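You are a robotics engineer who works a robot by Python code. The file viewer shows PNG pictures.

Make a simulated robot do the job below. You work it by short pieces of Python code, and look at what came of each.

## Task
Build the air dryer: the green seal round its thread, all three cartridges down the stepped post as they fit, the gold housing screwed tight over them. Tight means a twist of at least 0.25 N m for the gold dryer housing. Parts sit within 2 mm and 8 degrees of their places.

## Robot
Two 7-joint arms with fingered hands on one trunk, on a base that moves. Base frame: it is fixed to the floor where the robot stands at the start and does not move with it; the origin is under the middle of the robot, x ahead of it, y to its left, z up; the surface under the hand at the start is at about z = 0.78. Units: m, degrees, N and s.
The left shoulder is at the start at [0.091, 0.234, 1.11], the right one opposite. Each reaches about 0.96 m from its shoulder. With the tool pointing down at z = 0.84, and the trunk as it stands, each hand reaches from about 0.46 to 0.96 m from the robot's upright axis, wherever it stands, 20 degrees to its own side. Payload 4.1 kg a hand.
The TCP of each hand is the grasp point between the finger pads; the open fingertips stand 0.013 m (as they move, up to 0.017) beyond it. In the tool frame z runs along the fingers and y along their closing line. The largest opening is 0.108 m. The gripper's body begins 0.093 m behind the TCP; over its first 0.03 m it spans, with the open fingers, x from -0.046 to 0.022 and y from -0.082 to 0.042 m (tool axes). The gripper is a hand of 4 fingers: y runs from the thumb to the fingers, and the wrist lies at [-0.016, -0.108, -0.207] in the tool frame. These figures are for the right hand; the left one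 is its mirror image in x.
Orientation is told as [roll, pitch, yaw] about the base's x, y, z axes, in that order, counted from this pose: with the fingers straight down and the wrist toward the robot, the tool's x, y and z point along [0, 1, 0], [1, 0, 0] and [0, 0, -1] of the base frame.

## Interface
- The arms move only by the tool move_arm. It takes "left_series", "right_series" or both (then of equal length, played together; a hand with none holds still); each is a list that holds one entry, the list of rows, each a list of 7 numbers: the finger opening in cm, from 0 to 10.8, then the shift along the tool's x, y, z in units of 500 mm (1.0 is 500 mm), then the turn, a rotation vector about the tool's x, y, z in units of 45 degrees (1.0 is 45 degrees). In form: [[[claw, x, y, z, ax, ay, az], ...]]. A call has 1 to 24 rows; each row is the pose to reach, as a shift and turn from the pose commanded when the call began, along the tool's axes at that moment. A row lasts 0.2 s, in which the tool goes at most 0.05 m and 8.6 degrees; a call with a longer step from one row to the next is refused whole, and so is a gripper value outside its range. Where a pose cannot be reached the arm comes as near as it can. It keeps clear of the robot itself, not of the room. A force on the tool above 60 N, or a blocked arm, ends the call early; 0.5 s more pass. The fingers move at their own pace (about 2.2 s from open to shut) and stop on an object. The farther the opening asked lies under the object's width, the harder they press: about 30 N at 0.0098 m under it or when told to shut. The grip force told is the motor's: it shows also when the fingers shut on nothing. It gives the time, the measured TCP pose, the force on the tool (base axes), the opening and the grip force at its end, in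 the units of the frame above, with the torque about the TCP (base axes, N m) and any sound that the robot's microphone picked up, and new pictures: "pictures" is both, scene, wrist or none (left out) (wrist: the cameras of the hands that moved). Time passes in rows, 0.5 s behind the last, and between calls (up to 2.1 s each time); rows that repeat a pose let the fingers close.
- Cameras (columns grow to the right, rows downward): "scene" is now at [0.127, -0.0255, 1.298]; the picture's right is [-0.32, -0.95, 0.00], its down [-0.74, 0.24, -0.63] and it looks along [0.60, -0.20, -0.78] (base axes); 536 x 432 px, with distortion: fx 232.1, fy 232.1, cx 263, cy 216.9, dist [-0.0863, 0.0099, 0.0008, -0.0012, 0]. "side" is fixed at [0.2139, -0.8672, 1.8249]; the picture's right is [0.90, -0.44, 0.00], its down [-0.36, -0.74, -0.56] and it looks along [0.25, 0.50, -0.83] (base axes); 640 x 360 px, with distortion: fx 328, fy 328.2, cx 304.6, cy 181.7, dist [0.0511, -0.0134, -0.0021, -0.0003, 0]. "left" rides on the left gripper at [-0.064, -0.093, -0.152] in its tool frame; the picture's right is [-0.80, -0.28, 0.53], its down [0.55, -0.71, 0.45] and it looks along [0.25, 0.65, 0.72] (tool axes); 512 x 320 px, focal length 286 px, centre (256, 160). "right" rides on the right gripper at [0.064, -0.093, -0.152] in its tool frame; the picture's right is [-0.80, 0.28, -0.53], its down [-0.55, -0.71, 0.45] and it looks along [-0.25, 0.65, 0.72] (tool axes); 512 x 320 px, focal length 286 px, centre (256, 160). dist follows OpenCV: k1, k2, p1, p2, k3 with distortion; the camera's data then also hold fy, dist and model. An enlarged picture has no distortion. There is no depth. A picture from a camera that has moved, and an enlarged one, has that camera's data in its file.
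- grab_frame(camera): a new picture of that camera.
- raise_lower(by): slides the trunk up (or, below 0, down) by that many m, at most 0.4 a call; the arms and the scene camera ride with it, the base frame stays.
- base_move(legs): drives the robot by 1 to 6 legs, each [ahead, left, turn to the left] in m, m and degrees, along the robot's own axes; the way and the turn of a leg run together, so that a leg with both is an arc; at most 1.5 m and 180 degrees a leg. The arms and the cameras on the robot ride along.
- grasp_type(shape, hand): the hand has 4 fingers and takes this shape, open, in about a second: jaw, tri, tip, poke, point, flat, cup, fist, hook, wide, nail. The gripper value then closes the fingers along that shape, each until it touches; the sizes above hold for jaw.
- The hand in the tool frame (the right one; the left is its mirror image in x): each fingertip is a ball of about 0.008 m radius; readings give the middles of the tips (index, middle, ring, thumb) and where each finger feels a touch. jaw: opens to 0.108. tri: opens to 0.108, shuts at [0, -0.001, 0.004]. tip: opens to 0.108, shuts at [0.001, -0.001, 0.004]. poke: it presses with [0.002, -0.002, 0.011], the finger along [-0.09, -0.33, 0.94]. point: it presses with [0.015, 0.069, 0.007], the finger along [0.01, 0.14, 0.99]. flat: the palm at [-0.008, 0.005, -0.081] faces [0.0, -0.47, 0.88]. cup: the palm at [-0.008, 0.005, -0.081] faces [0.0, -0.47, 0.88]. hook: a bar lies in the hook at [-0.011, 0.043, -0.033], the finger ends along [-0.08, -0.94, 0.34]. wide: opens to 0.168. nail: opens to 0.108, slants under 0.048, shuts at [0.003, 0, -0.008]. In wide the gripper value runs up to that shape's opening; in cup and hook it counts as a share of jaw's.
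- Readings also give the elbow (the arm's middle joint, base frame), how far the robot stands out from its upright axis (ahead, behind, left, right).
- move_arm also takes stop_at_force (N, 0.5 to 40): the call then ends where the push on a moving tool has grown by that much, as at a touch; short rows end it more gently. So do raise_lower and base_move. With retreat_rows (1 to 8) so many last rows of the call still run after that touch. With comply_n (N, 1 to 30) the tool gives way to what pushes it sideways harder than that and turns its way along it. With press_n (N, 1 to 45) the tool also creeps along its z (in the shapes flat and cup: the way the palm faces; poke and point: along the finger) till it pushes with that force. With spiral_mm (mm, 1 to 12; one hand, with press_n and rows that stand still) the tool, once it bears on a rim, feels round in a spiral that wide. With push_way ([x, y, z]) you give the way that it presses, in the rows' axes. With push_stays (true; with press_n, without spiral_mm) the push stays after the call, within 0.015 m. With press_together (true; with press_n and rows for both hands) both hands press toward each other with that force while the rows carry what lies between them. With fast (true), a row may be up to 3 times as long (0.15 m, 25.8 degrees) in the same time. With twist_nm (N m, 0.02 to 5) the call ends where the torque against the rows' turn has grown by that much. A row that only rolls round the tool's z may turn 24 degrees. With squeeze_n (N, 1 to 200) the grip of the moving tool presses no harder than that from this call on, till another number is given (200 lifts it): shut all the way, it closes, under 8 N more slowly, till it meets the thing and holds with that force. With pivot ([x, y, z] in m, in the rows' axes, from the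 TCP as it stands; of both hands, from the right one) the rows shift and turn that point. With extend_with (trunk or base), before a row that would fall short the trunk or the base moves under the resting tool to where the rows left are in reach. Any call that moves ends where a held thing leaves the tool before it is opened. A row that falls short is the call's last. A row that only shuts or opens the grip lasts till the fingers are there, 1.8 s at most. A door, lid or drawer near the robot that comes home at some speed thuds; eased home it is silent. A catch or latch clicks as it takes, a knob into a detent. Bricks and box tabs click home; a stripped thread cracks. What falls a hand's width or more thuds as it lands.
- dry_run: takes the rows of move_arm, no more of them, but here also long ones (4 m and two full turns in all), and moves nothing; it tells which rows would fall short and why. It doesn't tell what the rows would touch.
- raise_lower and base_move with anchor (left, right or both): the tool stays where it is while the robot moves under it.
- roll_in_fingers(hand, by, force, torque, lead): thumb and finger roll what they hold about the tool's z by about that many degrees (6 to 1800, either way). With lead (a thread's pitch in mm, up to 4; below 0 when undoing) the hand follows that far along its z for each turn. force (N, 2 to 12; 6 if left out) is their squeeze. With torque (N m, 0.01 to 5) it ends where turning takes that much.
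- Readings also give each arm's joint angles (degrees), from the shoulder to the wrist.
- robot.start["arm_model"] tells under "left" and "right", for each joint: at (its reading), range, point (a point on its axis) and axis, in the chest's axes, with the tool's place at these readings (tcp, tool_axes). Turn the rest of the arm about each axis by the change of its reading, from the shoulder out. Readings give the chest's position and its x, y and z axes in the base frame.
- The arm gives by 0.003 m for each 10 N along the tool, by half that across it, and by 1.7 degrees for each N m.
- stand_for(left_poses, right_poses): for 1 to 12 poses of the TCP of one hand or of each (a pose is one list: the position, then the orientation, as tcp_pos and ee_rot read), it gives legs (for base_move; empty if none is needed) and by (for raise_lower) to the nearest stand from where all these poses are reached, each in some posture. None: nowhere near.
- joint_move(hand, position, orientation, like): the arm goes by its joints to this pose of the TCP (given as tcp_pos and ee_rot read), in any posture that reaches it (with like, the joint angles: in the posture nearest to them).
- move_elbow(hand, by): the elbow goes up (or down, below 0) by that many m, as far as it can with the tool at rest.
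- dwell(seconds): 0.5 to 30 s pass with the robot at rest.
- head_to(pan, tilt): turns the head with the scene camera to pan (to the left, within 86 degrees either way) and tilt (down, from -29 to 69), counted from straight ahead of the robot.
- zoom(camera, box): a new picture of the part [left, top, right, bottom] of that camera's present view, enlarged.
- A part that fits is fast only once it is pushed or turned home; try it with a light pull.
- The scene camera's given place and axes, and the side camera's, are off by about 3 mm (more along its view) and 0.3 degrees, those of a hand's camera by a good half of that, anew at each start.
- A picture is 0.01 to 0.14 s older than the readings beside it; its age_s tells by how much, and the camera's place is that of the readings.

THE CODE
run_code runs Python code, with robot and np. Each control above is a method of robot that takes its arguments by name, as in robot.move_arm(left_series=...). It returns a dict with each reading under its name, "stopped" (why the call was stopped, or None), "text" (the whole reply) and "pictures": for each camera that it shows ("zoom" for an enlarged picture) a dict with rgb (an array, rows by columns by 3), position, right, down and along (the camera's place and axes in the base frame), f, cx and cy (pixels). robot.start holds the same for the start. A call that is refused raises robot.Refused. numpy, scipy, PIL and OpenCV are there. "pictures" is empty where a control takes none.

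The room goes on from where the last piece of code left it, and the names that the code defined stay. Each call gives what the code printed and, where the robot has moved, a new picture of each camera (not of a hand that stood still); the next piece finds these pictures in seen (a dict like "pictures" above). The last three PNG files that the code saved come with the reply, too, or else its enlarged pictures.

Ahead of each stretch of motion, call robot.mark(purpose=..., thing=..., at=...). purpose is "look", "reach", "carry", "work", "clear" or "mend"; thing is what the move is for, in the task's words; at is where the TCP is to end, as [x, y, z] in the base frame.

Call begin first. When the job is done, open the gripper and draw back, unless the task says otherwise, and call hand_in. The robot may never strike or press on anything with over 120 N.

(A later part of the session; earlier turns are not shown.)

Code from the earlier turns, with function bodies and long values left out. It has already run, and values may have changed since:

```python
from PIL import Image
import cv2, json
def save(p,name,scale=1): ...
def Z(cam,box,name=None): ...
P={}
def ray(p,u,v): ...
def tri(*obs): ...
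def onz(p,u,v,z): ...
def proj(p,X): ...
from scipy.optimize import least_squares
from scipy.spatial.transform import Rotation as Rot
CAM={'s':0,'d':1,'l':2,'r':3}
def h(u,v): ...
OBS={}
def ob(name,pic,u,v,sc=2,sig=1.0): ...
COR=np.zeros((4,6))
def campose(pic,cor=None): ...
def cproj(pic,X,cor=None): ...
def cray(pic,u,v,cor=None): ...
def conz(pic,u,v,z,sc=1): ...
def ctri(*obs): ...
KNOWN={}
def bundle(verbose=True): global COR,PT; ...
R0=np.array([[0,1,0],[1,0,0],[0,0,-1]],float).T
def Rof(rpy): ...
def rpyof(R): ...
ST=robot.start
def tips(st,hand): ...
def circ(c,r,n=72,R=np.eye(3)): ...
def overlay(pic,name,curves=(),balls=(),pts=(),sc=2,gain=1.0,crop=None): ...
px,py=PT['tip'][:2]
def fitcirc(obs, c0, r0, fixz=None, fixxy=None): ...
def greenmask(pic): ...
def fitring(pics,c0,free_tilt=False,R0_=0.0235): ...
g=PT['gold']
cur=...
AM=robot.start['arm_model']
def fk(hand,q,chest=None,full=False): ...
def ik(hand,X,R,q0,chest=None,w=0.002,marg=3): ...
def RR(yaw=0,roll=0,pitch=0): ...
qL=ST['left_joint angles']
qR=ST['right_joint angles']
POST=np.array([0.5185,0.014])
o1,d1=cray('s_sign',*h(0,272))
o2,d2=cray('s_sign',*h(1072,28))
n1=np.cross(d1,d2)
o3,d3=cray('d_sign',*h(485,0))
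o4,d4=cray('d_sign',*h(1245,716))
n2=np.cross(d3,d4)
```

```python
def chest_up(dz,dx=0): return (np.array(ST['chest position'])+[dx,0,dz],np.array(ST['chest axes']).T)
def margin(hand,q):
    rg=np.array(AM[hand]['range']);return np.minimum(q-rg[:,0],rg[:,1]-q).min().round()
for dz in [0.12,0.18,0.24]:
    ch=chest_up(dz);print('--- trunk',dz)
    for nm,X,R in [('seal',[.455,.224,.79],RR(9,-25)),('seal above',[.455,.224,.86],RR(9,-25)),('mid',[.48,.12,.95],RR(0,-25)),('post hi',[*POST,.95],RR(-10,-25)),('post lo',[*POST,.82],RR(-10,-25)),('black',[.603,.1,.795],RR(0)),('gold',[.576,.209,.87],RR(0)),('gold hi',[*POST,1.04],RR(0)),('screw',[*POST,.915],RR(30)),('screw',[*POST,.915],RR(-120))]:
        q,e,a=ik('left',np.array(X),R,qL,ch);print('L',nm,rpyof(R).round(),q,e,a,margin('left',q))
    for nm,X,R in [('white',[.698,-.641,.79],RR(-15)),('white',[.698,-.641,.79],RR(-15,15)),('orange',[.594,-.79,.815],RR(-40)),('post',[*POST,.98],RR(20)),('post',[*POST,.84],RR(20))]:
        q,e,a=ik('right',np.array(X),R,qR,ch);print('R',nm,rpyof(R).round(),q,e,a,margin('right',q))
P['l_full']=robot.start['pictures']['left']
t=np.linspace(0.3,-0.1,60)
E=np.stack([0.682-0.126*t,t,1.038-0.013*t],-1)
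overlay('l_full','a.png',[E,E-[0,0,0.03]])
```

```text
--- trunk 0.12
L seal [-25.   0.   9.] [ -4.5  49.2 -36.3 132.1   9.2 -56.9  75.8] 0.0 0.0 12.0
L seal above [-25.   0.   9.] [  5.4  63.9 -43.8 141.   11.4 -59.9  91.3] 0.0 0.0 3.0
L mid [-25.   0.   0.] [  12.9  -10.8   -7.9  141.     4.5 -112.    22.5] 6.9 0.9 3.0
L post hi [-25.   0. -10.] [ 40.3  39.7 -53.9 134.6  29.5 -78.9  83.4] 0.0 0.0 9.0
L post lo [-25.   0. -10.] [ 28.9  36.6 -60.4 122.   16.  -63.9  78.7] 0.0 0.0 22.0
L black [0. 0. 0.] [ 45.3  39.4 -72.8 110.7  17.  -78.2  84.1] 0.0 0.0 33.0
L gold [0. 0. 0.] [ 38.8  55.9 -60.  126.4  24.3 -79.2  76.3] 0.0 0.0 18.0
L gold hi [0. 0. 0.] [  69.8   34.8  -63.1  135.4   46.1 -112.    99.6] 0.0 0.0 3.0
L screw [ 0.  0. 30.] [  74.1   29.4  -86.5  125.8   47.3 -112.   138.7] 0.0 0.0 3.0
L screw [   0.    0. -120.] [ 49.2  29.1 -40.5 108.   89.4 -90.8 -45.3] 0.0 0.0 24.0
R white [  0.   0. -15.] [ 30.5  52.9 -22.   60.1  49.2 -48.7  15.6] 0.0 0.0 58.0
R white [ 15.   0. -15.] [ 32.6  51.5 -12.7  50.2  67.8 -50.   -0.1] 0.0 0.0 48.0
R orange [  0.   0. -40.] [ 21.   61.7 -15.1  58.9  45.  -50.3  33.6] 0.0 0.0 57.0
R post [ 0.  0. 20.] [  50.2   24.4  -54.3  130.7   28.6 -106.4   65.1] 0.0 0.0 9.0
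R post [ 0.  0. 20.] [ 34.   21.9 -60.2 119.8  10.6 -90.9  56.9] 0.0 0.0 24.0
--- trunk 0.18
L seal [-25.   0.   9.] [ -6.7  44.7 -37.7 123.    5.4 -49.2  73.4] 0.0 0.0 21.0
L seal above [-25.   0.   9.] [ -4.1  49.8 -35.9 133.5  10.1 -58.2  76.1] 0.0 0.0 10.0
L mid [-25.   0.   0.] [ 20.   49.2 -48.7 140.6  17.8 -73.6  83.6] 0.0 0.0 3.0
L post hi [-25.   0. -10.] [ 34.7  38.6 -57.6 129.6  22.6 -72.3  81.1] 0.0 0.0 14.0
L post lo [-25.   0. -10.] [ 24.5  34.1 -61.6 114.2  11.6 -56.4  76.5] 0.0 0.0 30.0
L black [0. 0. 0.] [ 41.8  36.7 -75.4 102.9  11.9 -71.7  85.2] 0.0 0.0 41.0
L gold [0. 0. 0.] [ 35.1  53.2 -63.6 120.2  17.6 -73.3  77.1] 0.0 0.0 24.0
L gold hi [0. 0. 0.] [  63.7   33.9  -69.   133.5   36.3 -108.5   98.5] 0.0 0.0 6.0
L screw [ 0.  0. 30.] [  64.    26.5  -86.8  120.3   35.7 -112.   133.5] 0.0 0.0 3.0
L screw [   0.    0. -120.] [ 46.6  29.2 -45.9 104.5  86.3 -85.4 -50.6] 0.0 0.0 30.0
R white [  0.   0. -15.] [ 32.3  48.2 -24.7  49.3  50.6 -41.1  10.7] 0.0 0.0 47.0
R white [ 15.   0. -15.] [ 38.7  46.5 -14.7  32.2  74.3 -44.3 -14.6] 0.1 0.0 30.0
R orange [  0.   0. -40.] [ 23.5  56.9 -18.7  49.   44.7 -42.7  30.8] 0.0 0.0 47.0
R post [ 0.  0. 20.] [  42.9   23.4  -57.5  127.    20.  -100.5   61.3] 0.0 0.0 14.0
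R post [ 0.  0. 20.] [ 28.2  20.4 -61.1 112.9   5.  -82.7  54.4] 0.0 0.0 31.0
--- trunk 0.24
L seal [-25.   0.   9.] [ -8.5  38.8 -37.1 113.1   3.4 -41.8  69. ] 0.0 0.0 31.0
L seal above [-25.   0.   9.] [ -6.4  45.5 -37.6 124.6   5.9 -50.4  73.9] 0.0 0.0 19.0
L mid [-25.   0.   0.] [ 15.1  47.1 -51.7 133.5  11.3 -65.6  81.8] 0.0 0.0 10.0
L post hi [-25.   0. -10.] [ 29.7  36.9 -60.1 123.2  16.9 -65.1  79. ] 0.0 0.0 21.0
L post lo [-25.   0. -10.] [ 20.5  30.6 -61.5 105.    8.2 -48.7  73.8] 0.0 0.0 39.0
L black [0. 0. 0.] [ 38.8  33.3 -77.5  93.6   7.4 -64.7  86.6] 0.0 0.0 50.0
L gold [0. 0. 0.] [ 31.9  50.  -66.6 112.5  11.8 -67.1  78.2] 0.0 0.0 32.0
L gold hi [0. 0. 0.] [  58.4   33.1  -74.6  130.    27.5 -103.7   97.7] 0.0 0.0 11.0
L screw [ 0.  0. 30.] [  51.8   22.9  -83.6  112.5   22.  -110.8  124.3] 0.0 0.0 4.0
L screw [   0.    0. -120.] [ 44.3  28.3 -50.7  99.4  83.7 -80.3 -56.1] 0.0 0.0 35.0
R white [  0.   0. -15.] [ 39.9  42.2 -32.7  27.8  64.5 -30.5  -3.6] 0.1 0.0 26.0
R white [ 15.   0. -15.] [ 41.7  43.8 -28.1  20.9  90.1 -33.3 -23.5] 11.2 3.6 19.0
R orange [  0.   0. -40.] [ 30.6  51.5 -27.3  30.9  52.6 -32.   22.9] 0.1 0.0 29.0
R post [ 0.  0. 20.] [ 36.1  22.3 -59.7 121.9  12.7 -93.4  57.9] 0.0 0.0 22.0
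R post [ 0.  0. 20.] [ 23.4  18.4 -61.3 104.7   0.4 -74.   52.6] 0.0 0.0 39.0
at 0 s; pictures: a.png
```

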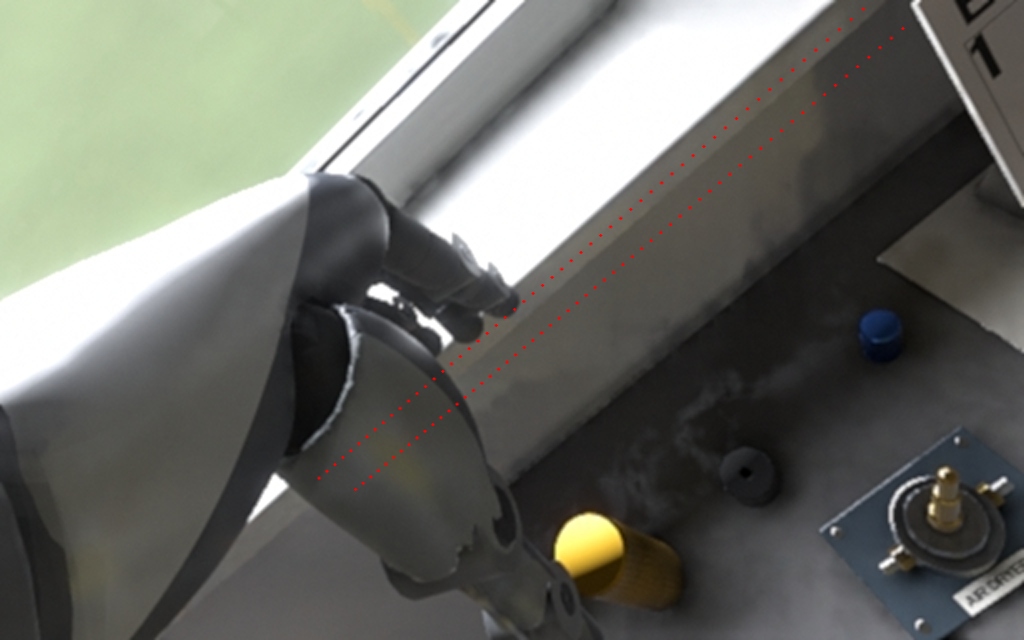

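```python
robot.mark(purpose='reach',thing='green seal',at=[0.455,0.224,0.791])
r=robot.raise_lower(by=0.18,anchor='both');print(r['text'])
r=robot.grasp_type(shape='tip',hand='left');print(r['text']);ST=r
```

```text
time: 3.3
left_tcp_pos: [0.5463, 0.1341, 1.1079]
left_ee_rot: [0.1, 0.2, 0.0]
left_force: [-0.9, -0.6, -0.5]
left_moment: [-0.03, -0.04, -0.03]
left_width: 0.1078
left_finger_force: 0.0
left_shape: jaw
left_fingertips: [[-0.0092, 0.0607, 0.004], [0.0104, 0.0614, 0.0038], [0.0278, 0.0622, 0.0006], [0.0067, -0.0612, 0.0027]]
left_joint angles: [59.3, 51.2, -50.7, 140.0, 47.9, -105.5, 85.4]
left_elbow: [0.3846, 0.4654, 1.1919]
right_tcp_pos: [0.5358, -0.4494, 1.0946]
right_ee_rot: [0.1, 0.1, 0.0]
right_force: [0.8, -0.2, 0.0]
right_moment: [0.01, 0.02, 0.01]
right_width: 0.1078
right_finger_force: 0.0
right_shape: jaw
right_fingertips: [[0.0087, 0.0605, 0.0041], [-0.0103, 0.062, 0.0043], [-0.0278, 0.0624, 0.0003], [-0.0067, -0.0615, 0.0009]]
right_joint angles: [10.5, 69.9, 4.3, 130.0, 59.5, -85.1, 38.7]
right_elbow: [0.148, -0.5968, 1.1539]
trunk travel left (down, up): [-0.78, 0.16]
robot x, y, heading: [-0.004, 0.0004, 0.0]
stands out: [0.628, 0.289, 0.541, 0.681]
chest position: [0.003, -0.0022, 1.2693]
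chest axes: [[1.0, 0.0, -0.0033], [0.0, 1.0, 0.001], [0.0033, -0.001, 1.0]]
head pan, tilt: [-18.4, 50.8]
time: 4.2
left_tcp_pos: [0.5462, 0.1342, 1.1083]
left_ee_rot: [0.1, 0.2, 0.0]
left_force: [0.7, -0.1, 0.3]
left_moment: [-0.02, 0.0, 0.01]
left_width: 0.1025
left_finger_force: 0.1
left_shape: tip
left_fingertips: [[0.0008, 0.0611, 0.0029], [0.0097, -0.0037, -0.0467], [0.0268, -0.0076, -0.0569], [0.0067, -0.0612, 0.0027]]
left_joint angles: [59.4, 51.2, -50.7, 140.0, 47.9, -105.6, 85.4]
left_elbow: [0.3846, 0.4654, 1.1919]
right_tcp_pos: [0.5357, -0.4494, 1.095]
right_ee_rot: [0.1, 0.1, 0.0]
right_force: [0.6, 0.2, -0.4]
right_moment: [0.03, 0.01, -0.01]
right_width: 0.1078
right_finger_force: 0.0
right_shape: jaw
right_fingertips: [[0.0087, 0.0605, 0.0041], [-0.0103, 0.062, 0.0043], [-0.0278, 0.0624, 0.0003], [-0.0067, -0.0615, 0.0009]]
right_joint angles: [10.5, 69.9, 4.4, 130.0, 59.5, -85.1, 38.7]
right_elbow: [0.148, -0.5968, 1.1539]
trunk travel left (down, up): [-0.78, 0.16]
robot x, y, heading: [-0.004, 0.0004, 0.0]
stands out: [0.617, 0.289, 0.541, 0.681]
chest position: [0.003, -0.0022, 1.2693]
chest axes: [[1.0, 0.0, -0.0033], [0.0, 1.0, 0.001], [0.0033, -0.001, 1.0]]
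head pan, tilt: [-18.4, 50.8]
at 4 s; pictures: scene, left, side
```

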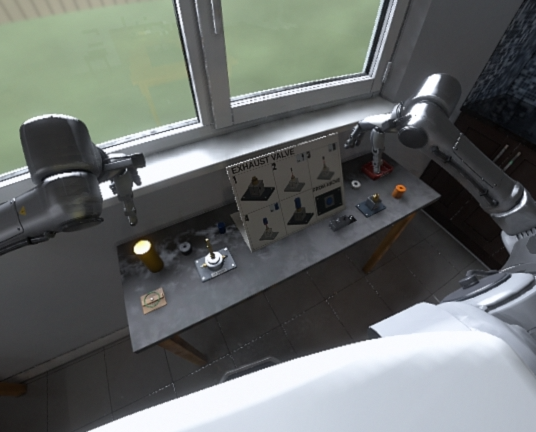

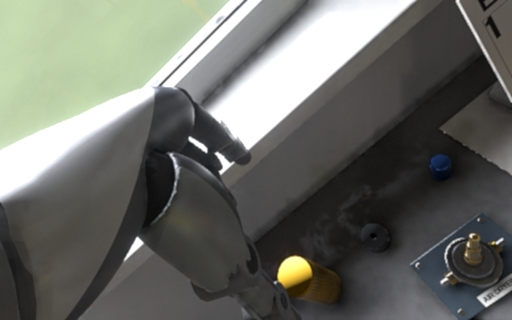

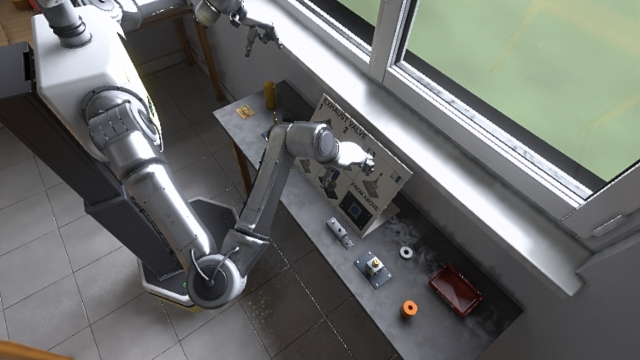

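```python
P['s2_post']=Z('scene',[170,222,245,288]);P['s2_lh']=Z('scene',[70,135,170,235]);P['s2_ring']=Z('scene',[115,235,200,320])
overlay('s2_post','a.png',pts=[PT[k] for k in ['tip','black','b_fl','b_nl','b_fr','c_fl','blue']])
overlay('s2_lh','b.png',balls=[(t,0.008) for t in tips(ST,'left')],gain=1.5)
overlay('s2_ring','c.png',[circ([0.4551,0.2239,0.7874],0.0227)],pts=[PT[k] for k in ['pin','rp1','rp2','rp3','rp4','gold','black']])
```

```text
at 4 s; pictures: a.png, b.png, c.png
```

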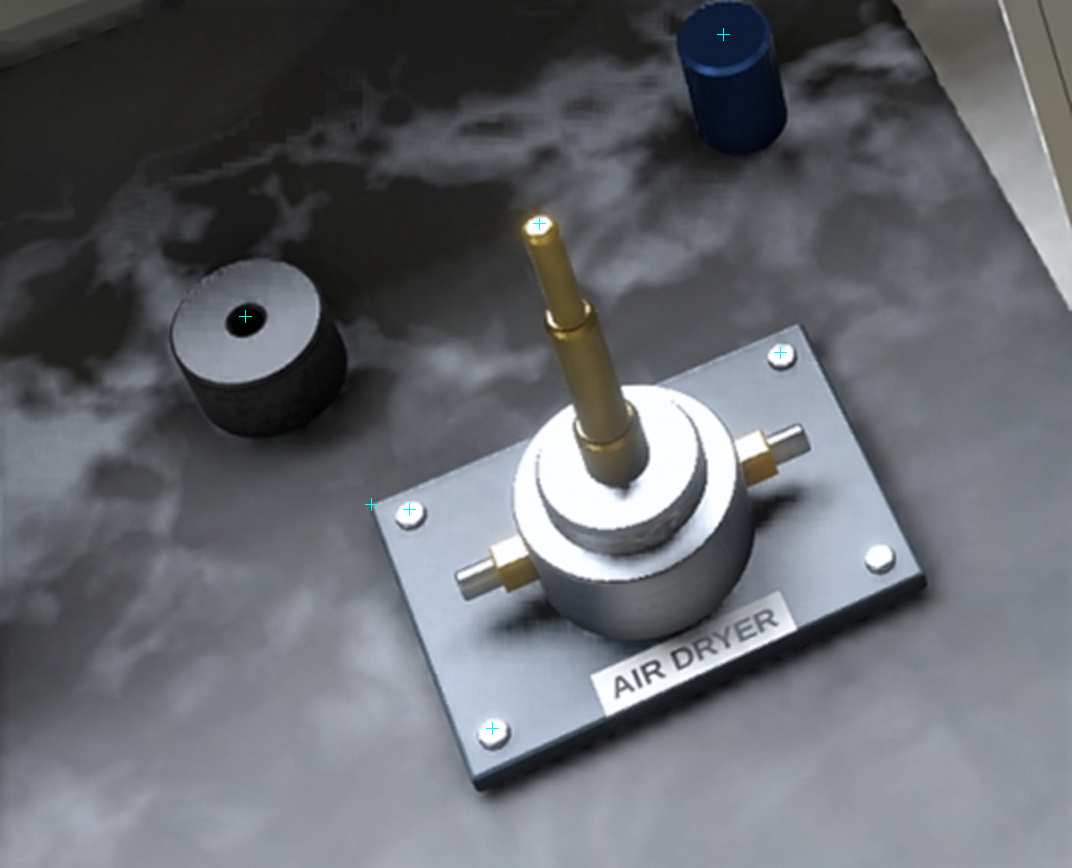

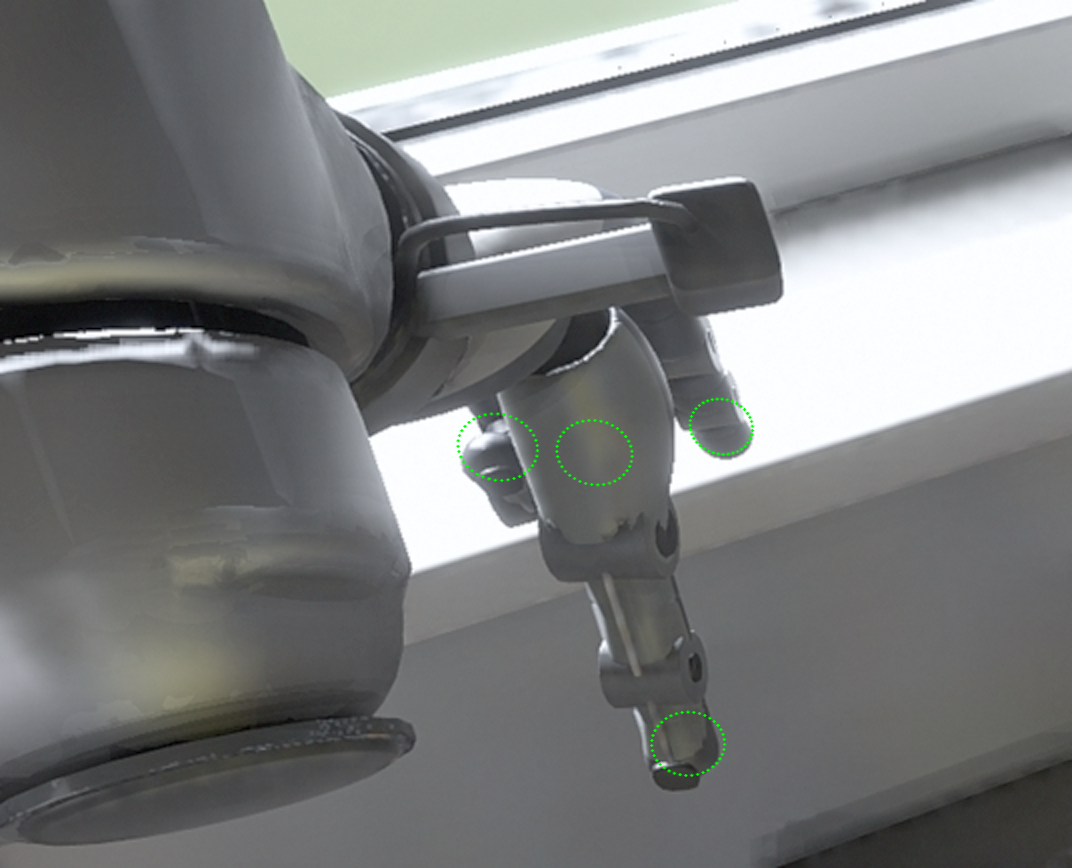

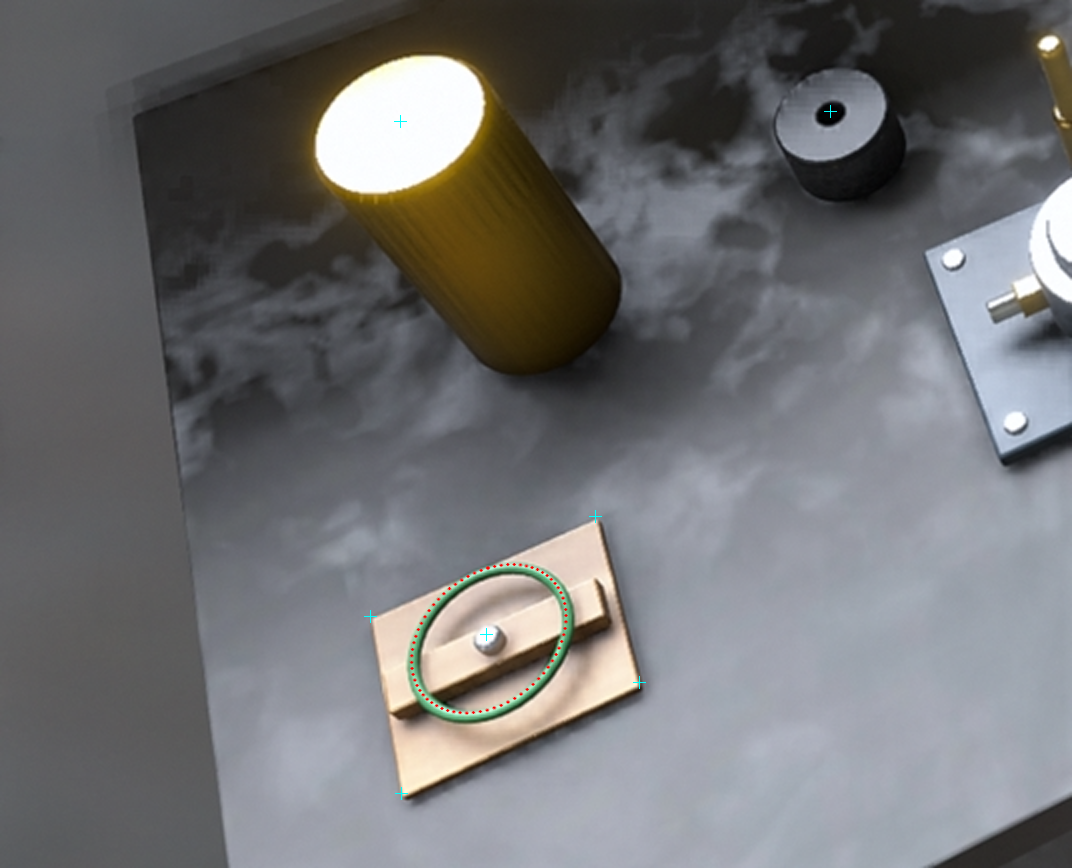

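```python
for n,o in {'tip':('s2_post',539,225),'black':('s2_post',245,320),'b_fl':('s2_post',410,513),'b_nl':('s2_post',493,732),'b_fr':('s2_post',781,355),'blue':('s2_post',724,36),'c_fl':('s2_post',372,507),
 'pin':('s2_ring',487,637),'rp1':('s2_ring',404,796),'rp2':('s2_ring',640,686),'rp3':('s2_ring',598,519),'rp4':('s2_ring',371,618),'gold':('s2_ring',400,124),'tc':('s2_ring',134,119)}.items(): ob(n,*o)
bundle(['tip','black','gold','pin','white','orange','rp1','bar1'])
print('ring',fitring(['s_ring6','d_ring6','s2_ring'],[0.4546,0.2236,0.787]))
from scipy.interpolate import PchipInterpolator, CubicSpline
from scipy.spatial.transform import Slerp
def pose(hand,st=None):
    st=ST if st is None else st
    return np.array(st[hand+'_tcp_pos']),Rof(st[hand+'_ee_rot'])
def path(hand,wps,claw,step=0.04,astep=7.0,n=None,start=None,ease=True):
    """wps: list of (pos,R); smooth curve through them. claw: cm or (from,to)"""
    X0,Ra=pose(hand) if start is None else start
    Xs=np.array([X0]+[np.asarray(w[0],float) for w in wps]);Rs=[Ra]+[w[1] for w in wps]
    rv=np.array([Rot.from_matrix(Ra.T@R).as_rotvec() for R in Rs])
    seg=np.maximum(np.linalg.norm(np.diff(Xs,axis=0),axis=1)/step,np.degrees(np.linalg.norm(np.diff(rv,axis=0),axis=1))/astep)+1e-6
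    s=np.r_[0,np.cumsum(seg)];fx=PchipInterpolator(s,Xs);fr=PchipInterpolator(s,rv)
    ss=np.linspace(0,s[-1],600);d=np.maximum(np.linalg.norm(np.diff(fx(ss),axis=0),axis=1)/step,np.degrees(np.linalg.norm(np.diff(fr(ss),axis=0),axis=1))/astep)+1e-9
    L=np.r_[0,np.cumsum(d)]
    if n is None: n=int(np.ceil(L[-1]))+(2 if ease and L[-1]>2 else 0); n=max(n,1)
    w=np.ones(n)
    if ease and n>=4: w[0]=0.55;w[-1]=0.35;w[-2]=0.7
    u=np.cumsum(w)/w.sum();t=np.interp(u*L[-1],L,ss)
    cl=np.full(n,claw,float) if np.isscalar(claw) else np.interp(np.arange(1,n+1)/n,[0,0.7,1],[claw[0],claw[1],claw[1]])
    rows=[[float(c)]+list((Ra.T@(fx(a)-X0))/0.5)+list(np.degrees(fr(a))/45) for c,a in zip(cl,t)]
    return [[round(float(v),6) for v in r] for r in rows]
def show(r,hand):
    print('t',r['time'],'stopped',r['stopped'])
    for k in ['tcp_pos','ee_rot','force','moment','width','finger_force','fingertips','joint angles']: print(' ',hand,k,r.get(hand+'_'+k))
    for l in r['text'].split('\n'):
        key=l.split(':')[0]
        if key not in ('time','trunk travel left (down, up)','robot x, y, heading','stands out','chest position','chest axes','head pan, tilt') and not any(key==hh+'_'+k for hh in('left','right') for k in ['tcp_pos','ee_rot','force','moment','width','finger_force','fingertips','joint angles','shape','elbow']): print('  *',l)
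def mv(hand,rows,**kw):
    global ST
    r=robot.move_arm(**{hand+'_series':[rows]},**kw);ST=r;show(r,hand);return r
def dry(hand,rows): print(len(rows),'rows:',robot.dry_run(**{hand+'_series':[rows]})['text'])
RS=RR(9.4,-25)
rows=path('left',[([0.505,0.19,0.95],RR(3,-12)),([0.455,0.224,0.825],RS)],(10.2,6.6))
dry('left',rows)
```

```text
[[-1.37  1.79 -3.99  0.03 -0.03 -0.02]
 [-0.45  0.98  4.21  0.1   0.07  0.01]
 [ 0.19 -0.72 -0.68 -0.04  0.07 -0.07]
 [ 0.18 -0.27  0.27  0.03  0.02 -0.  ]]
tip [0.5176 0.0132 0.9303] [1.3 1.  1.7] [('s_post6', [-0.1, -0.4]), ('l_post6', [-0.3, -0.4]), ('d_ring6', [-1.1, 0.5]), ('s2_post', [0.4, 0.3])]
black [0.6024 0.0998 0.8052] [1.6 1.2 2. ] [('s_post6', [-0.6, -0.3]), ('d_ring6', [0.5, 0.1]), ('l_gold6', [0.2, 0.6]), ('s2_post', [0.4, -0.1])]
gold [0.5753 0.2074 0.8958] [1.7 1.4 2.2] [('s_gold', [0.0, -0.0]), ('d_gold6', [-0.1, 0.3]), ('l_gold6', [-0.7, 0.5]), ('s2_ring', [0.1, -0.2])]
pin [0.454  0.2218 0.7941] [1.6 1.4 2.2] [('s_ring6', [-0.2, -0.1]), ('d_ring6', [-0.1, 0.3]), ('s2_ring', [0.1, -0.0])]
rp1 [0.4197 0.2517 0.7795] [1.6 1.5 2.4] [('s_ring6', [0.4, 0.3]), ('d_ring6', [0.1, -0.5]), ('s2_ring', [-0.5, -0.2])]
bar1 [0.4428 0.2522 0.788 ] [1.6 1.5 2.3] [('s_ring6', [-0.0, -0.0]), ('d_ring6', [-0.0, 0.0])]
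white [ 0.6974 -0.6398  0.7975] [1.8 1.5 2.2] [('s_right6', [0.0, 0.1]), ('d_right6', [0.0, -0.0])]
orange [ 0.593  -0.7891  0.8255] [1.7 1.8 2.2] [('s_right6', [0.0, 0.0]), ('d_or6', [0.0, -0.0])]
ring (array([0.4544, 0.222 , 0.7908, 0.0226, 0.    , 0.    ]), array([0.83, 1.48, 1.75]))
10 rows: every row is in reach
left fingertips at the last pose, as now bent (base frame): [[0.515, 0.232, 0.823], [0.446, 0.251, 0.863], [0.439, 0.27, 0.865], [0.394, 0.219, 0.82]]
at 4 s; pictures: scene, side
```

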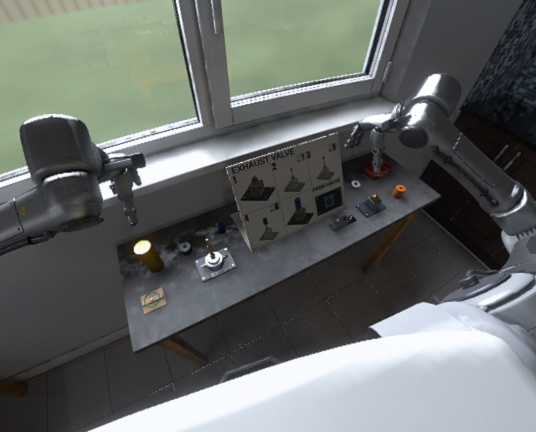

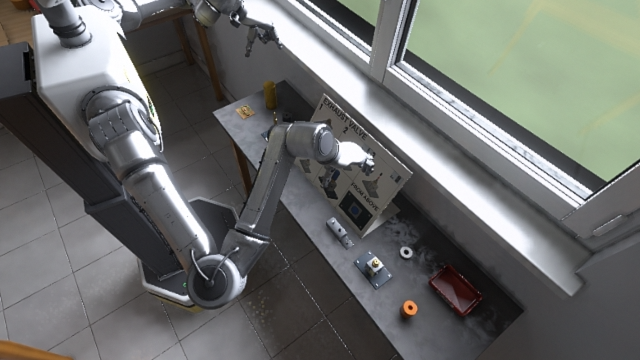

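```python
rows=path('left',[([0.492,0.19,0.95],RR(3,-12)),([0.4545,0.224,0.825],RS)],(10.0,6.6))
r=mv('left',rows,pictures='both')
```

```text
t 7.4 stopped None
  left tcp_pos [0.454, 0.2231, 0.8255]
  left ee_rot [-24.8, 0.1, 9.4]
  left force [-0.4, -0.4, -0.5]
  left moment [-0.01, -0.02, 0.03]
  left width 0.0666
  left finger_force 0.0
  left fingertips [[0.0003, 0.0415, 0.0053], [0.0099, -0.0045, -0.0505], [0.0273, -0.0068, -0.0603], [0.0041, -0.0414, 0.0025]]
  left joint angles [1.8, 58.1, -50.0, 128.3, 0.0, -49.8, 93.1]
  * left joints allow a turn about the tool's z of: [340.0, -100.0]
at 7 s; pictures: scene, left, side
```

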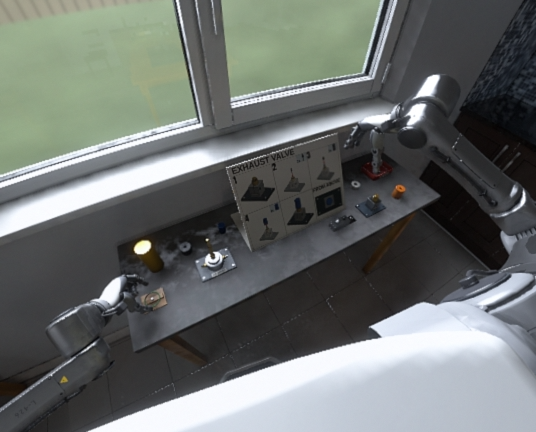

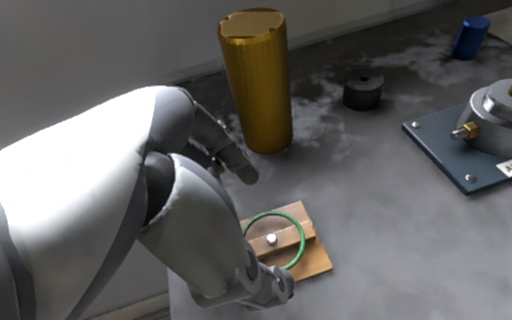

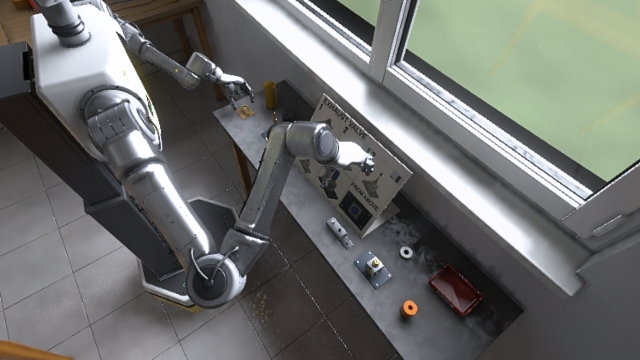

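```python
P['l2_ring']=Z('left',[195,160,365,315]);P['l2_far']=Z('left',[335,55,512,200]);P['d2_ring']=Z('side',[215,80,285,125])
overlay('l2_ring','a.png',[circ([0.4544,0.222,0.7908],0.0226)],balls=[(t,0.008) for t in tips(ST,'left')[[0,3]]],pts=[PT[k] for k in ['pin','rp2','rp3','bar2','bar3']],sc=3)
overlay('l2_far','b.png',pts=[PT[k] for k in ['black','b_fl','b_nl','c_fl']],sc=3)
overlay('d2_ring','c.png',balls=[(t,0.008) for t in tips(ST,'left')[[0,3]]])
```

```text
at 7 s; pictures: a.png, b.png, c.png
```

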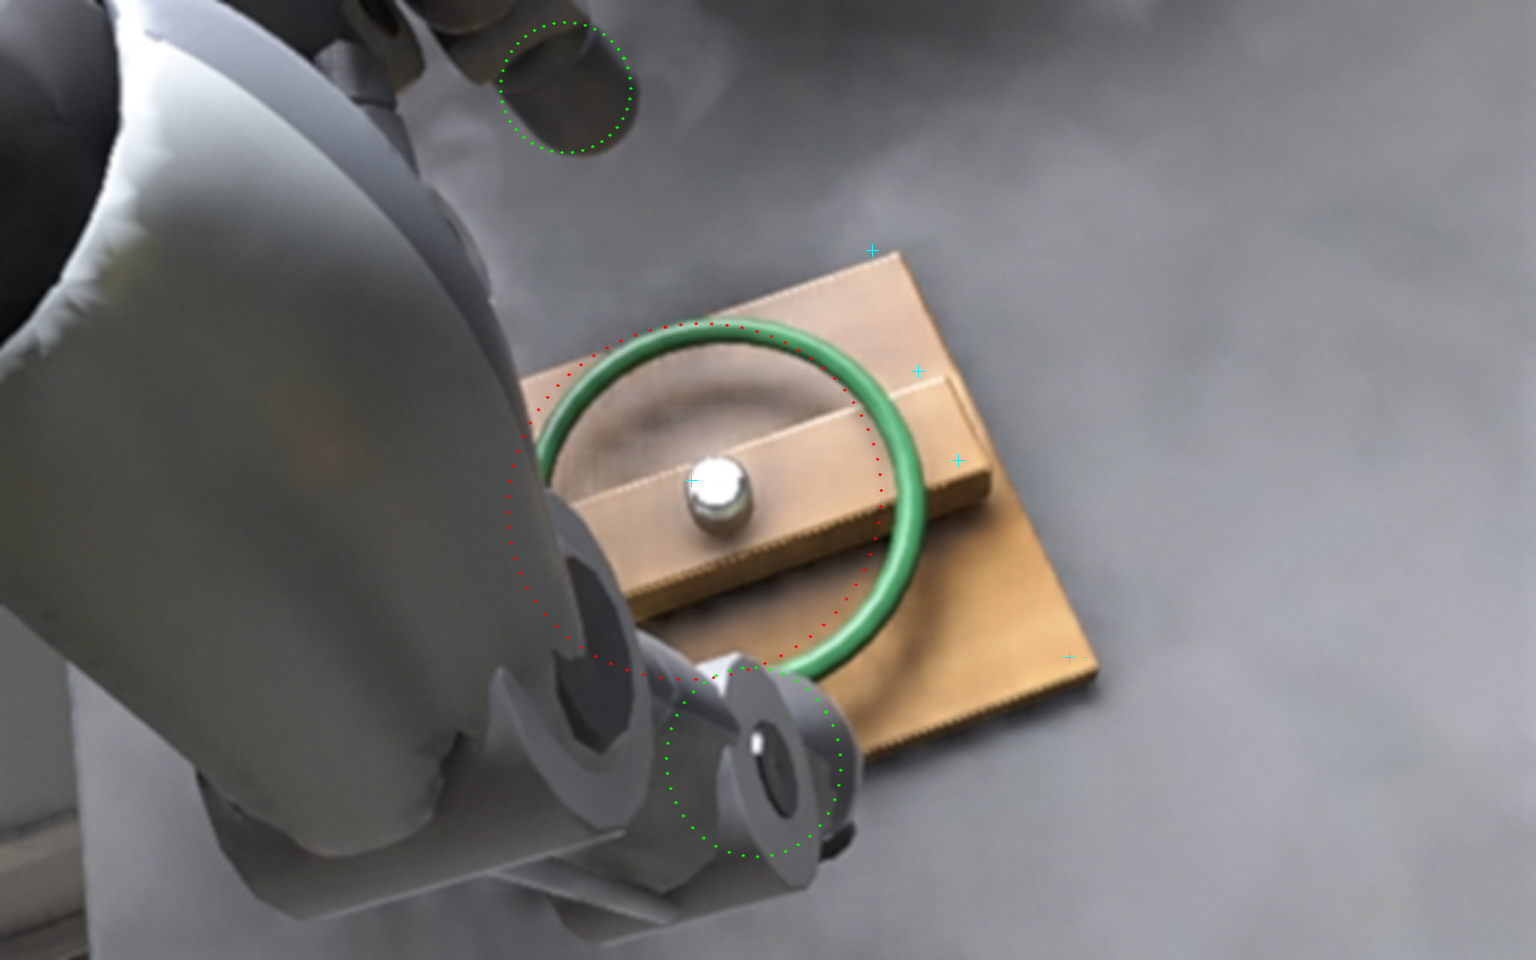

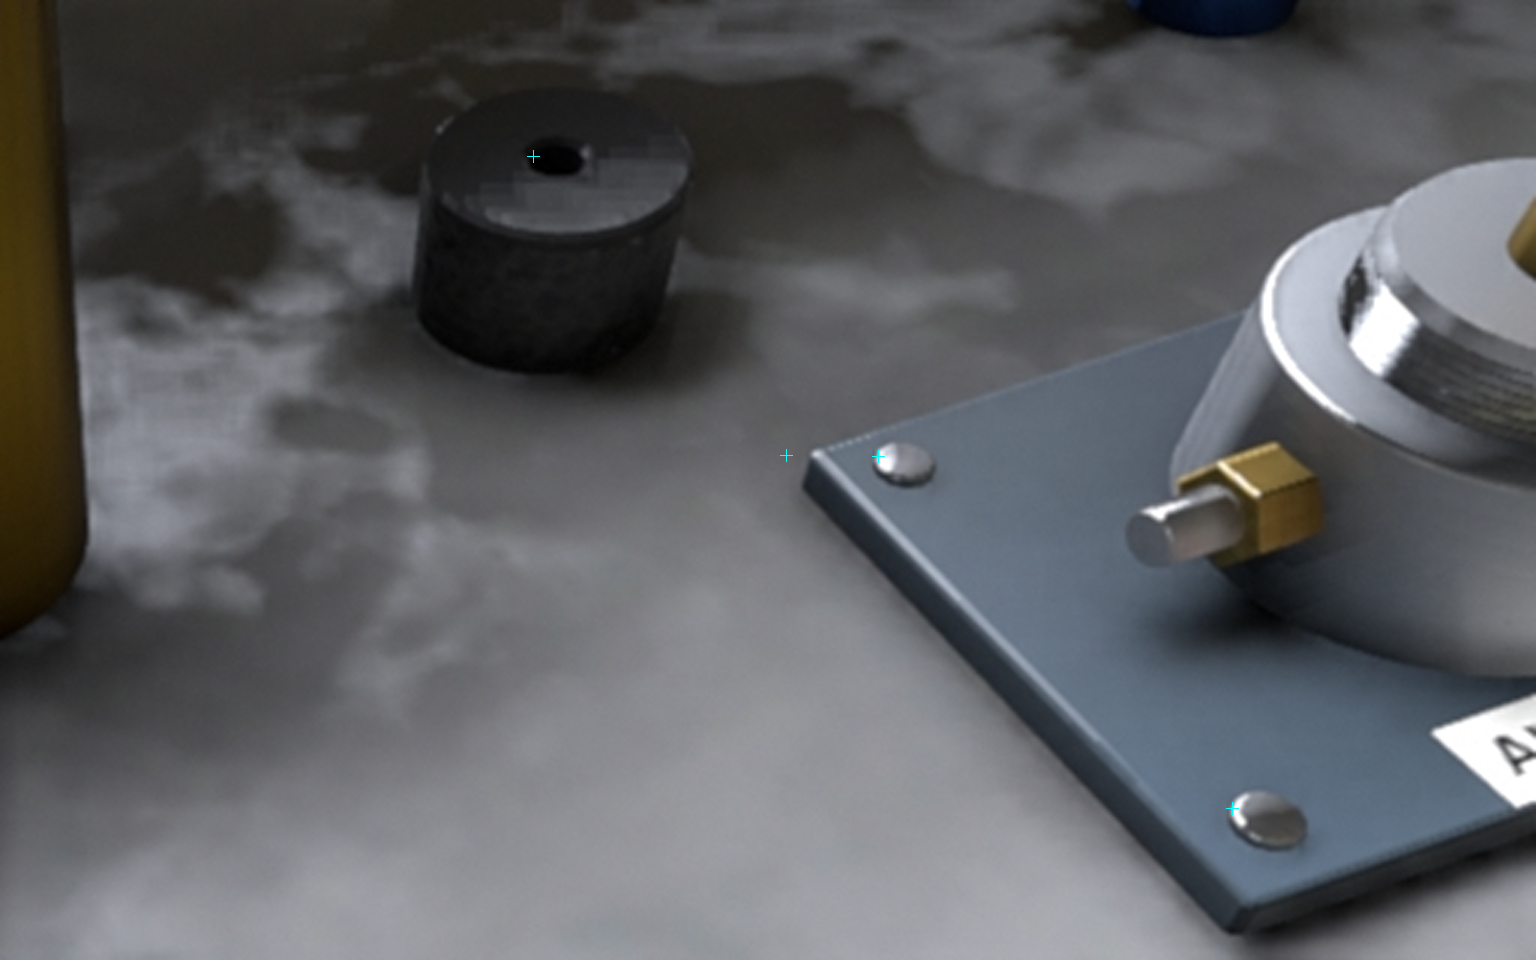

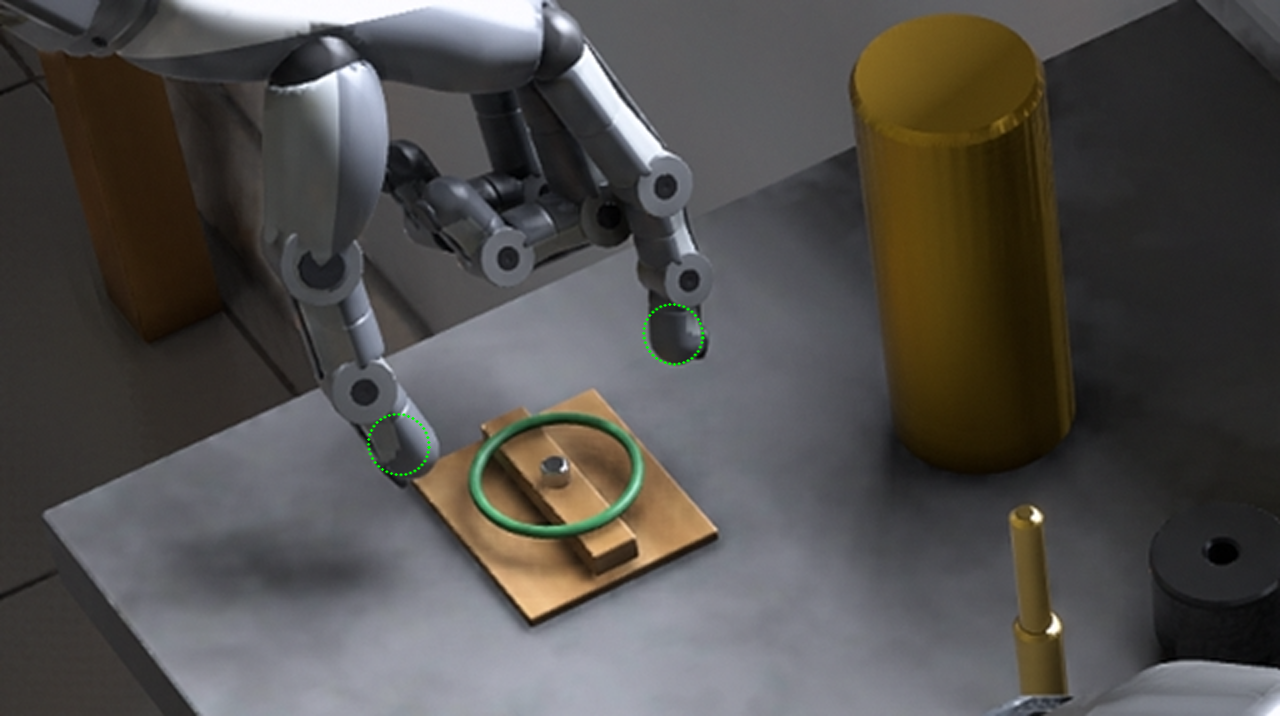

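```python
for n,o in {'pin':('l2_ring',717,484,3),'rp2':('l2_ring',1098,668,3),'rp3':('l2_ring',898,253,3),'bar2':('l2_ring',990,468,3),'bar3':('l2_ring',947,376,3),
 'black':('l2_far',560,158,3),'b_fl':('l2_far',905,461,3,1.5),'b_nl':('l2_far',1269,816,3,1.5),'c_fl':('l2_far',813,453,3,1.5)}.items(): ob(n,*o)
KNOWN['idx2']=(tips(ST,'left')[0],0.0007)
ob('idx2','l2_ring',571,91,3,2);ob('idx2','d2_ring',675,334,2,1.5)
bundle(['tip','black','gold','pin','white','orange','rp2','rp3','bar2','bar3','b_fl','b_nl','c_fl','idx2'])
print('ring',fitring(['s_ring6','d_ring6','s2_ring','l2_ring'],[0.4546,0.2236,0.787]))
```

```text
[[ 0.75 -0.13 -4.75 -0.02  0.03 -0.09]
 [ 0.94  0.52  4.32  0.06 -0.02  0.01]
 [-1.31 -2.89 -2.35 -0.25  0.48 -0.25]
 [ 1.19  0.52 -0.34 -0.03  0.08 -0.05]]
tip [0.5166 0.0107 0.9323] [0.9 0.7 1. ] [('s_post6', [-0.5, -0.5]), ('l_post6', [0.2, 0.1]), ('d_ring6', [0.3, 0.5]), ('s2_post', [-0.3, 0.3])]
black [0.5999 0.0964 0.8084] [0.9 0.8 0.9] [('s_post6', [-0.2, -0.5]), ('d_ring6', [0.1, 0.1]), ('l_gold6', [0.9, 0.6]), ('s2_post', [0.6, 0.1]), ('l2_far', [-1.2, -0.5])]
b_fl [0.5411 0.0662 0.7901] [0.9 0.7 1. ] [('s_post6', [-0.1, 0.1]), ('l_post6', [0.3, -0.1]), ('s2_post', [-0.1, 0.1]), ('l2_far', [-0.8, -0.6])]
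b_nl [0.475  0.0555 0.7902] [0.9 0.7 1. ] [('s_post6', [0.2, -0.3]), ('d_gold6', [0.3, 0.1]), ('l_post', [0.5, 0.8]), ('s2_post', [-0.0, -0.0]), ('l2_far', [-1.3, -0.9])]
c_fl [0.5475 0.0757 0.7875] [1.  0.7 1.1] [('s_post6', [-0.2, -0.6]), ('l_post6', [0.5, -0.0]), ('s2_post', [-0.3, 0.0]), ('l2_far', [-0.8, 0.7])]
gold [0.5733 0.2041 0.8982] [1.1 1.  1.3] [('s_gold', [-0.4, -0.3]), ('d_gold6', [0.1, 0.2]), ('l_gold6', [0.3, 0.2]), ('s2_ring', [-0.1, -0.1])]
pin [0.4523 0.2181 0.797 ] [0.9 0.8 1. ] [('s_ring6', [-0.4, -0.3]), ('d_ring6', [0.2, 0.3]), ('s2_ring', [-0.0, -0.0]), ('l2_ring', [0.3, 0.4])]
rp2 [0.4287 0.1789 0.7832] [0.9 0.7 1. ] [('s_ring6', [0.0, 0.8]), ('d_ring6', [-0.4, 0.2]), ('s2_ring', [-0.1, -0.2]), ('l2_ring', [0.1, -1.3])]
rp3 [0.4871 0.1889 0.7831] [0.9 0.8 1. ] [('s_ring6', [0.8, 0.0]), ('d_ring6', [-0.2, -0.5]), ('s2_ring', [-0.6, 0.2]), ('l2_ring', [-0.4, -0.0])]
bar2 [0.4511 0.1859 0.7911] [0.9 0.7 1. ] [('s_ring6', [0.5, 0.4]), ('d_ring6', [-0.4, -0.4]), ('l2_ring', [-0.4, -0.6])]
bar3 [0.4637 0.1879 0.7912] [0.9 0.8 1. ] [('s_ring6', [0.0, -0.2]), ('d_ring6', [-0.3, 0.3]), ('l2_ring', [-0.2, -0.1])]
white [ 0.6953 -0.6405  0.8008] [1.6 1.3 1.6] [('s_right6', [0.1, 0.1]), ('d_right6', [0.0, -0.1])]
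orange [ 0.5915 -0.7893  0.829 ] [1.6 1.6 1.6] [('s_right6', [0.0, 0.0]), ('d_or6', [0.0, -0.0])]
idx2 [0.4952 0.2275 0.8206] [0.6 0.6 0.6] [('l2_ring', [-0.8, 1.7]), ('d2_ring', [0.8, -0.8])]
ring (array([0.4524, 0.2182, 0.794 , 0.0225, 0.    , 0.    ]), array([0.81, 1.44, 1.74]))
at 7 s; pictures: none, as the robot has not moved
```

```python
P['s3_ring']=Z('scene',[110,265,180,322])
overlay('s3_ring','a.png',[circ([0.4524,0.2182,0.794],0.0225)],balls=[(t,0.008) for t in tips(ST,'left')[[0,3]]],gain=1.3)
GC={}
def gkey(pic):
    p=P[pic];return (pic[0],)+tuple(np.round(p['position'],4))+tuple(np.round(p['along'],4))
def campose(pic,cor=None,gc=None):
    cor=COR if cor is None else cor; gc=GC if gc is None else gc
    p=P[pic];c=cor[CAM[pic[0]]]+gc.get(gkey(pic),0)
    R=np.array([p['right'],p['down'],p['along']],float).T
    u,s,vt=np.linalg.svd(R);R=u@vt
    return np.array(p['position'],float)+R@c[:3]*1e-3, R@Rot.from_rotvec(np.radians(c[3:])).as_matrix()
PRI=np.array([[2.5,2.5,4.5,.3,.3,.3]]*2+[[1.5,1.5,2.7,.18,.18,.18]]*2)
GPRI=np.array([.4,.4,.4,.05,.05,.05])
def bundle(verbose=True):
    global COR,PT,GC
    names=[n for n in OBS if len(OBS[n])>1 or n in KNOWN]
    pics=sorted({o[0] for n in names for o in OBS[n]})
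    gs=sorted({gkey(p) for p in pics if p[0]!='d'});ng=len(gs);k0=24+6*ng
    x0=np.concatenate([COR.ravel()]+[GC.get(g,np.zeros(6)) for g in gs]+[(KNOWN[n][0] if n in KNOWN else ctri(*[o[:3] for o in OBS[n]])[0])*1000 for n in names])
    I=[(i,pics.index(o[0]),o[1],o[2],o[3]) for i,n in enumerate(names) for o in OBS[n]];I=np.array(I);ii=I[:,0].astype(int);jj=I[:,1].astype(int)
    K=np.array([[P[p]['f'],P[p]['cx'],P[p]['cy']] for p in pics])[jj]
    kn=[(i,KNOWN[n]) for i,n in enumerate(names) if n in KNOWN]
    def res(x,det=False):
        cor=x[:24].reshape(4,6);G=x[24:k0].reshape(-1,6);gc=dict(zip(gs,G));X=x[k0:].reshape(-1,3)/1000
        cp=[campose(p,cor,gc) for p in pics];O=np.array([c[0] for c in cp])[jj];R=np.array([c[1] for c in cp])[jj]
        d=np.einsum('ni,nij->nj',X[ii]-O,R);e=K[:,1:]+K[:,:1]*d[:,:2]/d[:,2:]-I[:,2:4]
        if det: return e
        return np.concatenate([(cor/PRI).ravel(),(G/GPRI).ravel(),(e/I[:,4:5]).ravel()]+[(X[i]-k[0])/k[1] for i,k in kn])
    s=least_squares(res,x0,loss='soft_l1',f_scale=2.5)
    COR=s.x[:24].reshape(4,6);GC=dict(zip(gs,s.x[24:k0].reshape(-1,6)));PT={n:s.x[k0+3*i:k0+3+3*i]/1000 for i,n in enumerate(names)}
    sd=np.sqrt(np.diag(np.linalg.inv(s.jac.T@s.jac)));e=res(s.x,True)
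    print(COR.round(2))
    for g in gs: print(g[0],np.round(g[1:4],3),GC[g].round(2))
    for i,n in enumerate(names):
        if verbose is True or (verbose and n in verbose): print(n,PT[n].round(4),sd[k0+3*i:k0+3+3*i].round(1),[(pics[j],ee.round(1).tolist()) for j,ee in zip(jj[ii==i],e[ii==i])])
bundle(['tip','black','gold','pin','white','orange','rp2','bar2','idx2']);print(KNOWN)
print('ring',fitring(['s_ring6','d_ring6','s2_ring','l2_ring'],[0.4546,0.2236,0.787]))
```

```text
[[-0.36  0.58 -4.6  -0.    0.05 -0.08]
 [ 0.41  0.87  4.66  0.08  0.01 -0.01]
 [-0.81 -1.8  -1.5  -0.15  0.28 -0.25]
 [ 0.78  0.26 -0.5  -0.01  0.08 -0.04]]
l [0.36  0.213 0.99 ] [-0.38 -0.22  0.22  0.02 -0.03 -0.01]
l [0.454 0.069 1.262] [ 0.32  0.1  -0.25 -0.03  0.05 -0.  ]
r [ 0.442 -0.386  1.248] [ 0.05  0.02 -0.01 -0.    0.01 -0.  ]
s [ 0.127 -0.026  1.298] [ 0.03 -0.03 -0.07  0.    0.   -0.01]
s [ 0.127 -0.026  1.476] [-0.04  0.05  0.04 -0.   -0.    0.01]
tip [0.5166 0.0115 0.9318] [0.9 0.8 1.1] [('s_post6', [-0.2, -0.3]), ('l_post6', [-0.0, -0.2]), ('d_ring6', [-0.3, 0.3]), ('s2_post', [-0.0, 0.3])]
black [0.6004 0.0974 0.8075] [1.  0.9 1.2] [('s_post6', [-0.5, -0.3]), ('d_ring6', [0.3, 0.2]), ('l_gold6', [0.5, 0.5]), ('s2_post', [0.4, 0.1]), ('l2_far', [-0.6, -0.4])]
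gold [0.5735 0.2049 0.8977] [1.2 1.1 1.5] [('s_gold', [-0.2, -0.3]), ('d_gold6', [-0.1, 0.2]), ('l_gold6', [-0.3, 0.1]), ('s2_ring', [0.1, -0.0])]
pin [0.4525 0.219  0.7963] [1.  0.9 1.3] [('s_ring6', [-0.4, -0.4]), ('d_ring6', [0.2, 0.3]), ('s2_ring', [0.1, -0.0]), ('l2_ring', [0.2, 0.6])]
rp2 [0.4291 0.1799 0.7825] [0.9 0.9 1.2] [('s_ring6', [-0.0, 0.7]), ('d_ring6', [-0.2, 0.1]), ('s2_ring', [0.0, -0.3]), ('l2_ring', [0.1, -0.8])]
bar2 [0.4515 0.1868 0.7904] [0.9 0.9 1.2] [('s_ring6', [0.5, 0.3]), ('d_ring6', [-0.3, -0.4]), ('l2_ring', [-0.3, -0.4])]
white [ 0.6955 -0.6402  0.8005] [2.  1.8 2.1] [('s_right6', [0.1, 0.1]), ('d_right6', [0.0, -0.1])]
orange [ 0.5916 -0.789   0.8288] [2.  2.  2.2] [('s_right6', [-0.0, -0.0]), ('d_or6', [-0.0, 0.0])]
idx2 [0.4952 0.2278 0.8205] [0.7 0.6 0.7] [('l2_ring', [0.3, 1.0]), ('d2_ring', [0.5, -0.9])]
{'idx2': (array([0.49525279, 0.22795204, 0.82049052]), 0.0007)}
ring (array([0.4528, 0.2191, 0.7933, 0.0225, 0.    , 0.    ]), array([0.81, 1.42, 1.75]))
at 7 s; pictures: a.png
```

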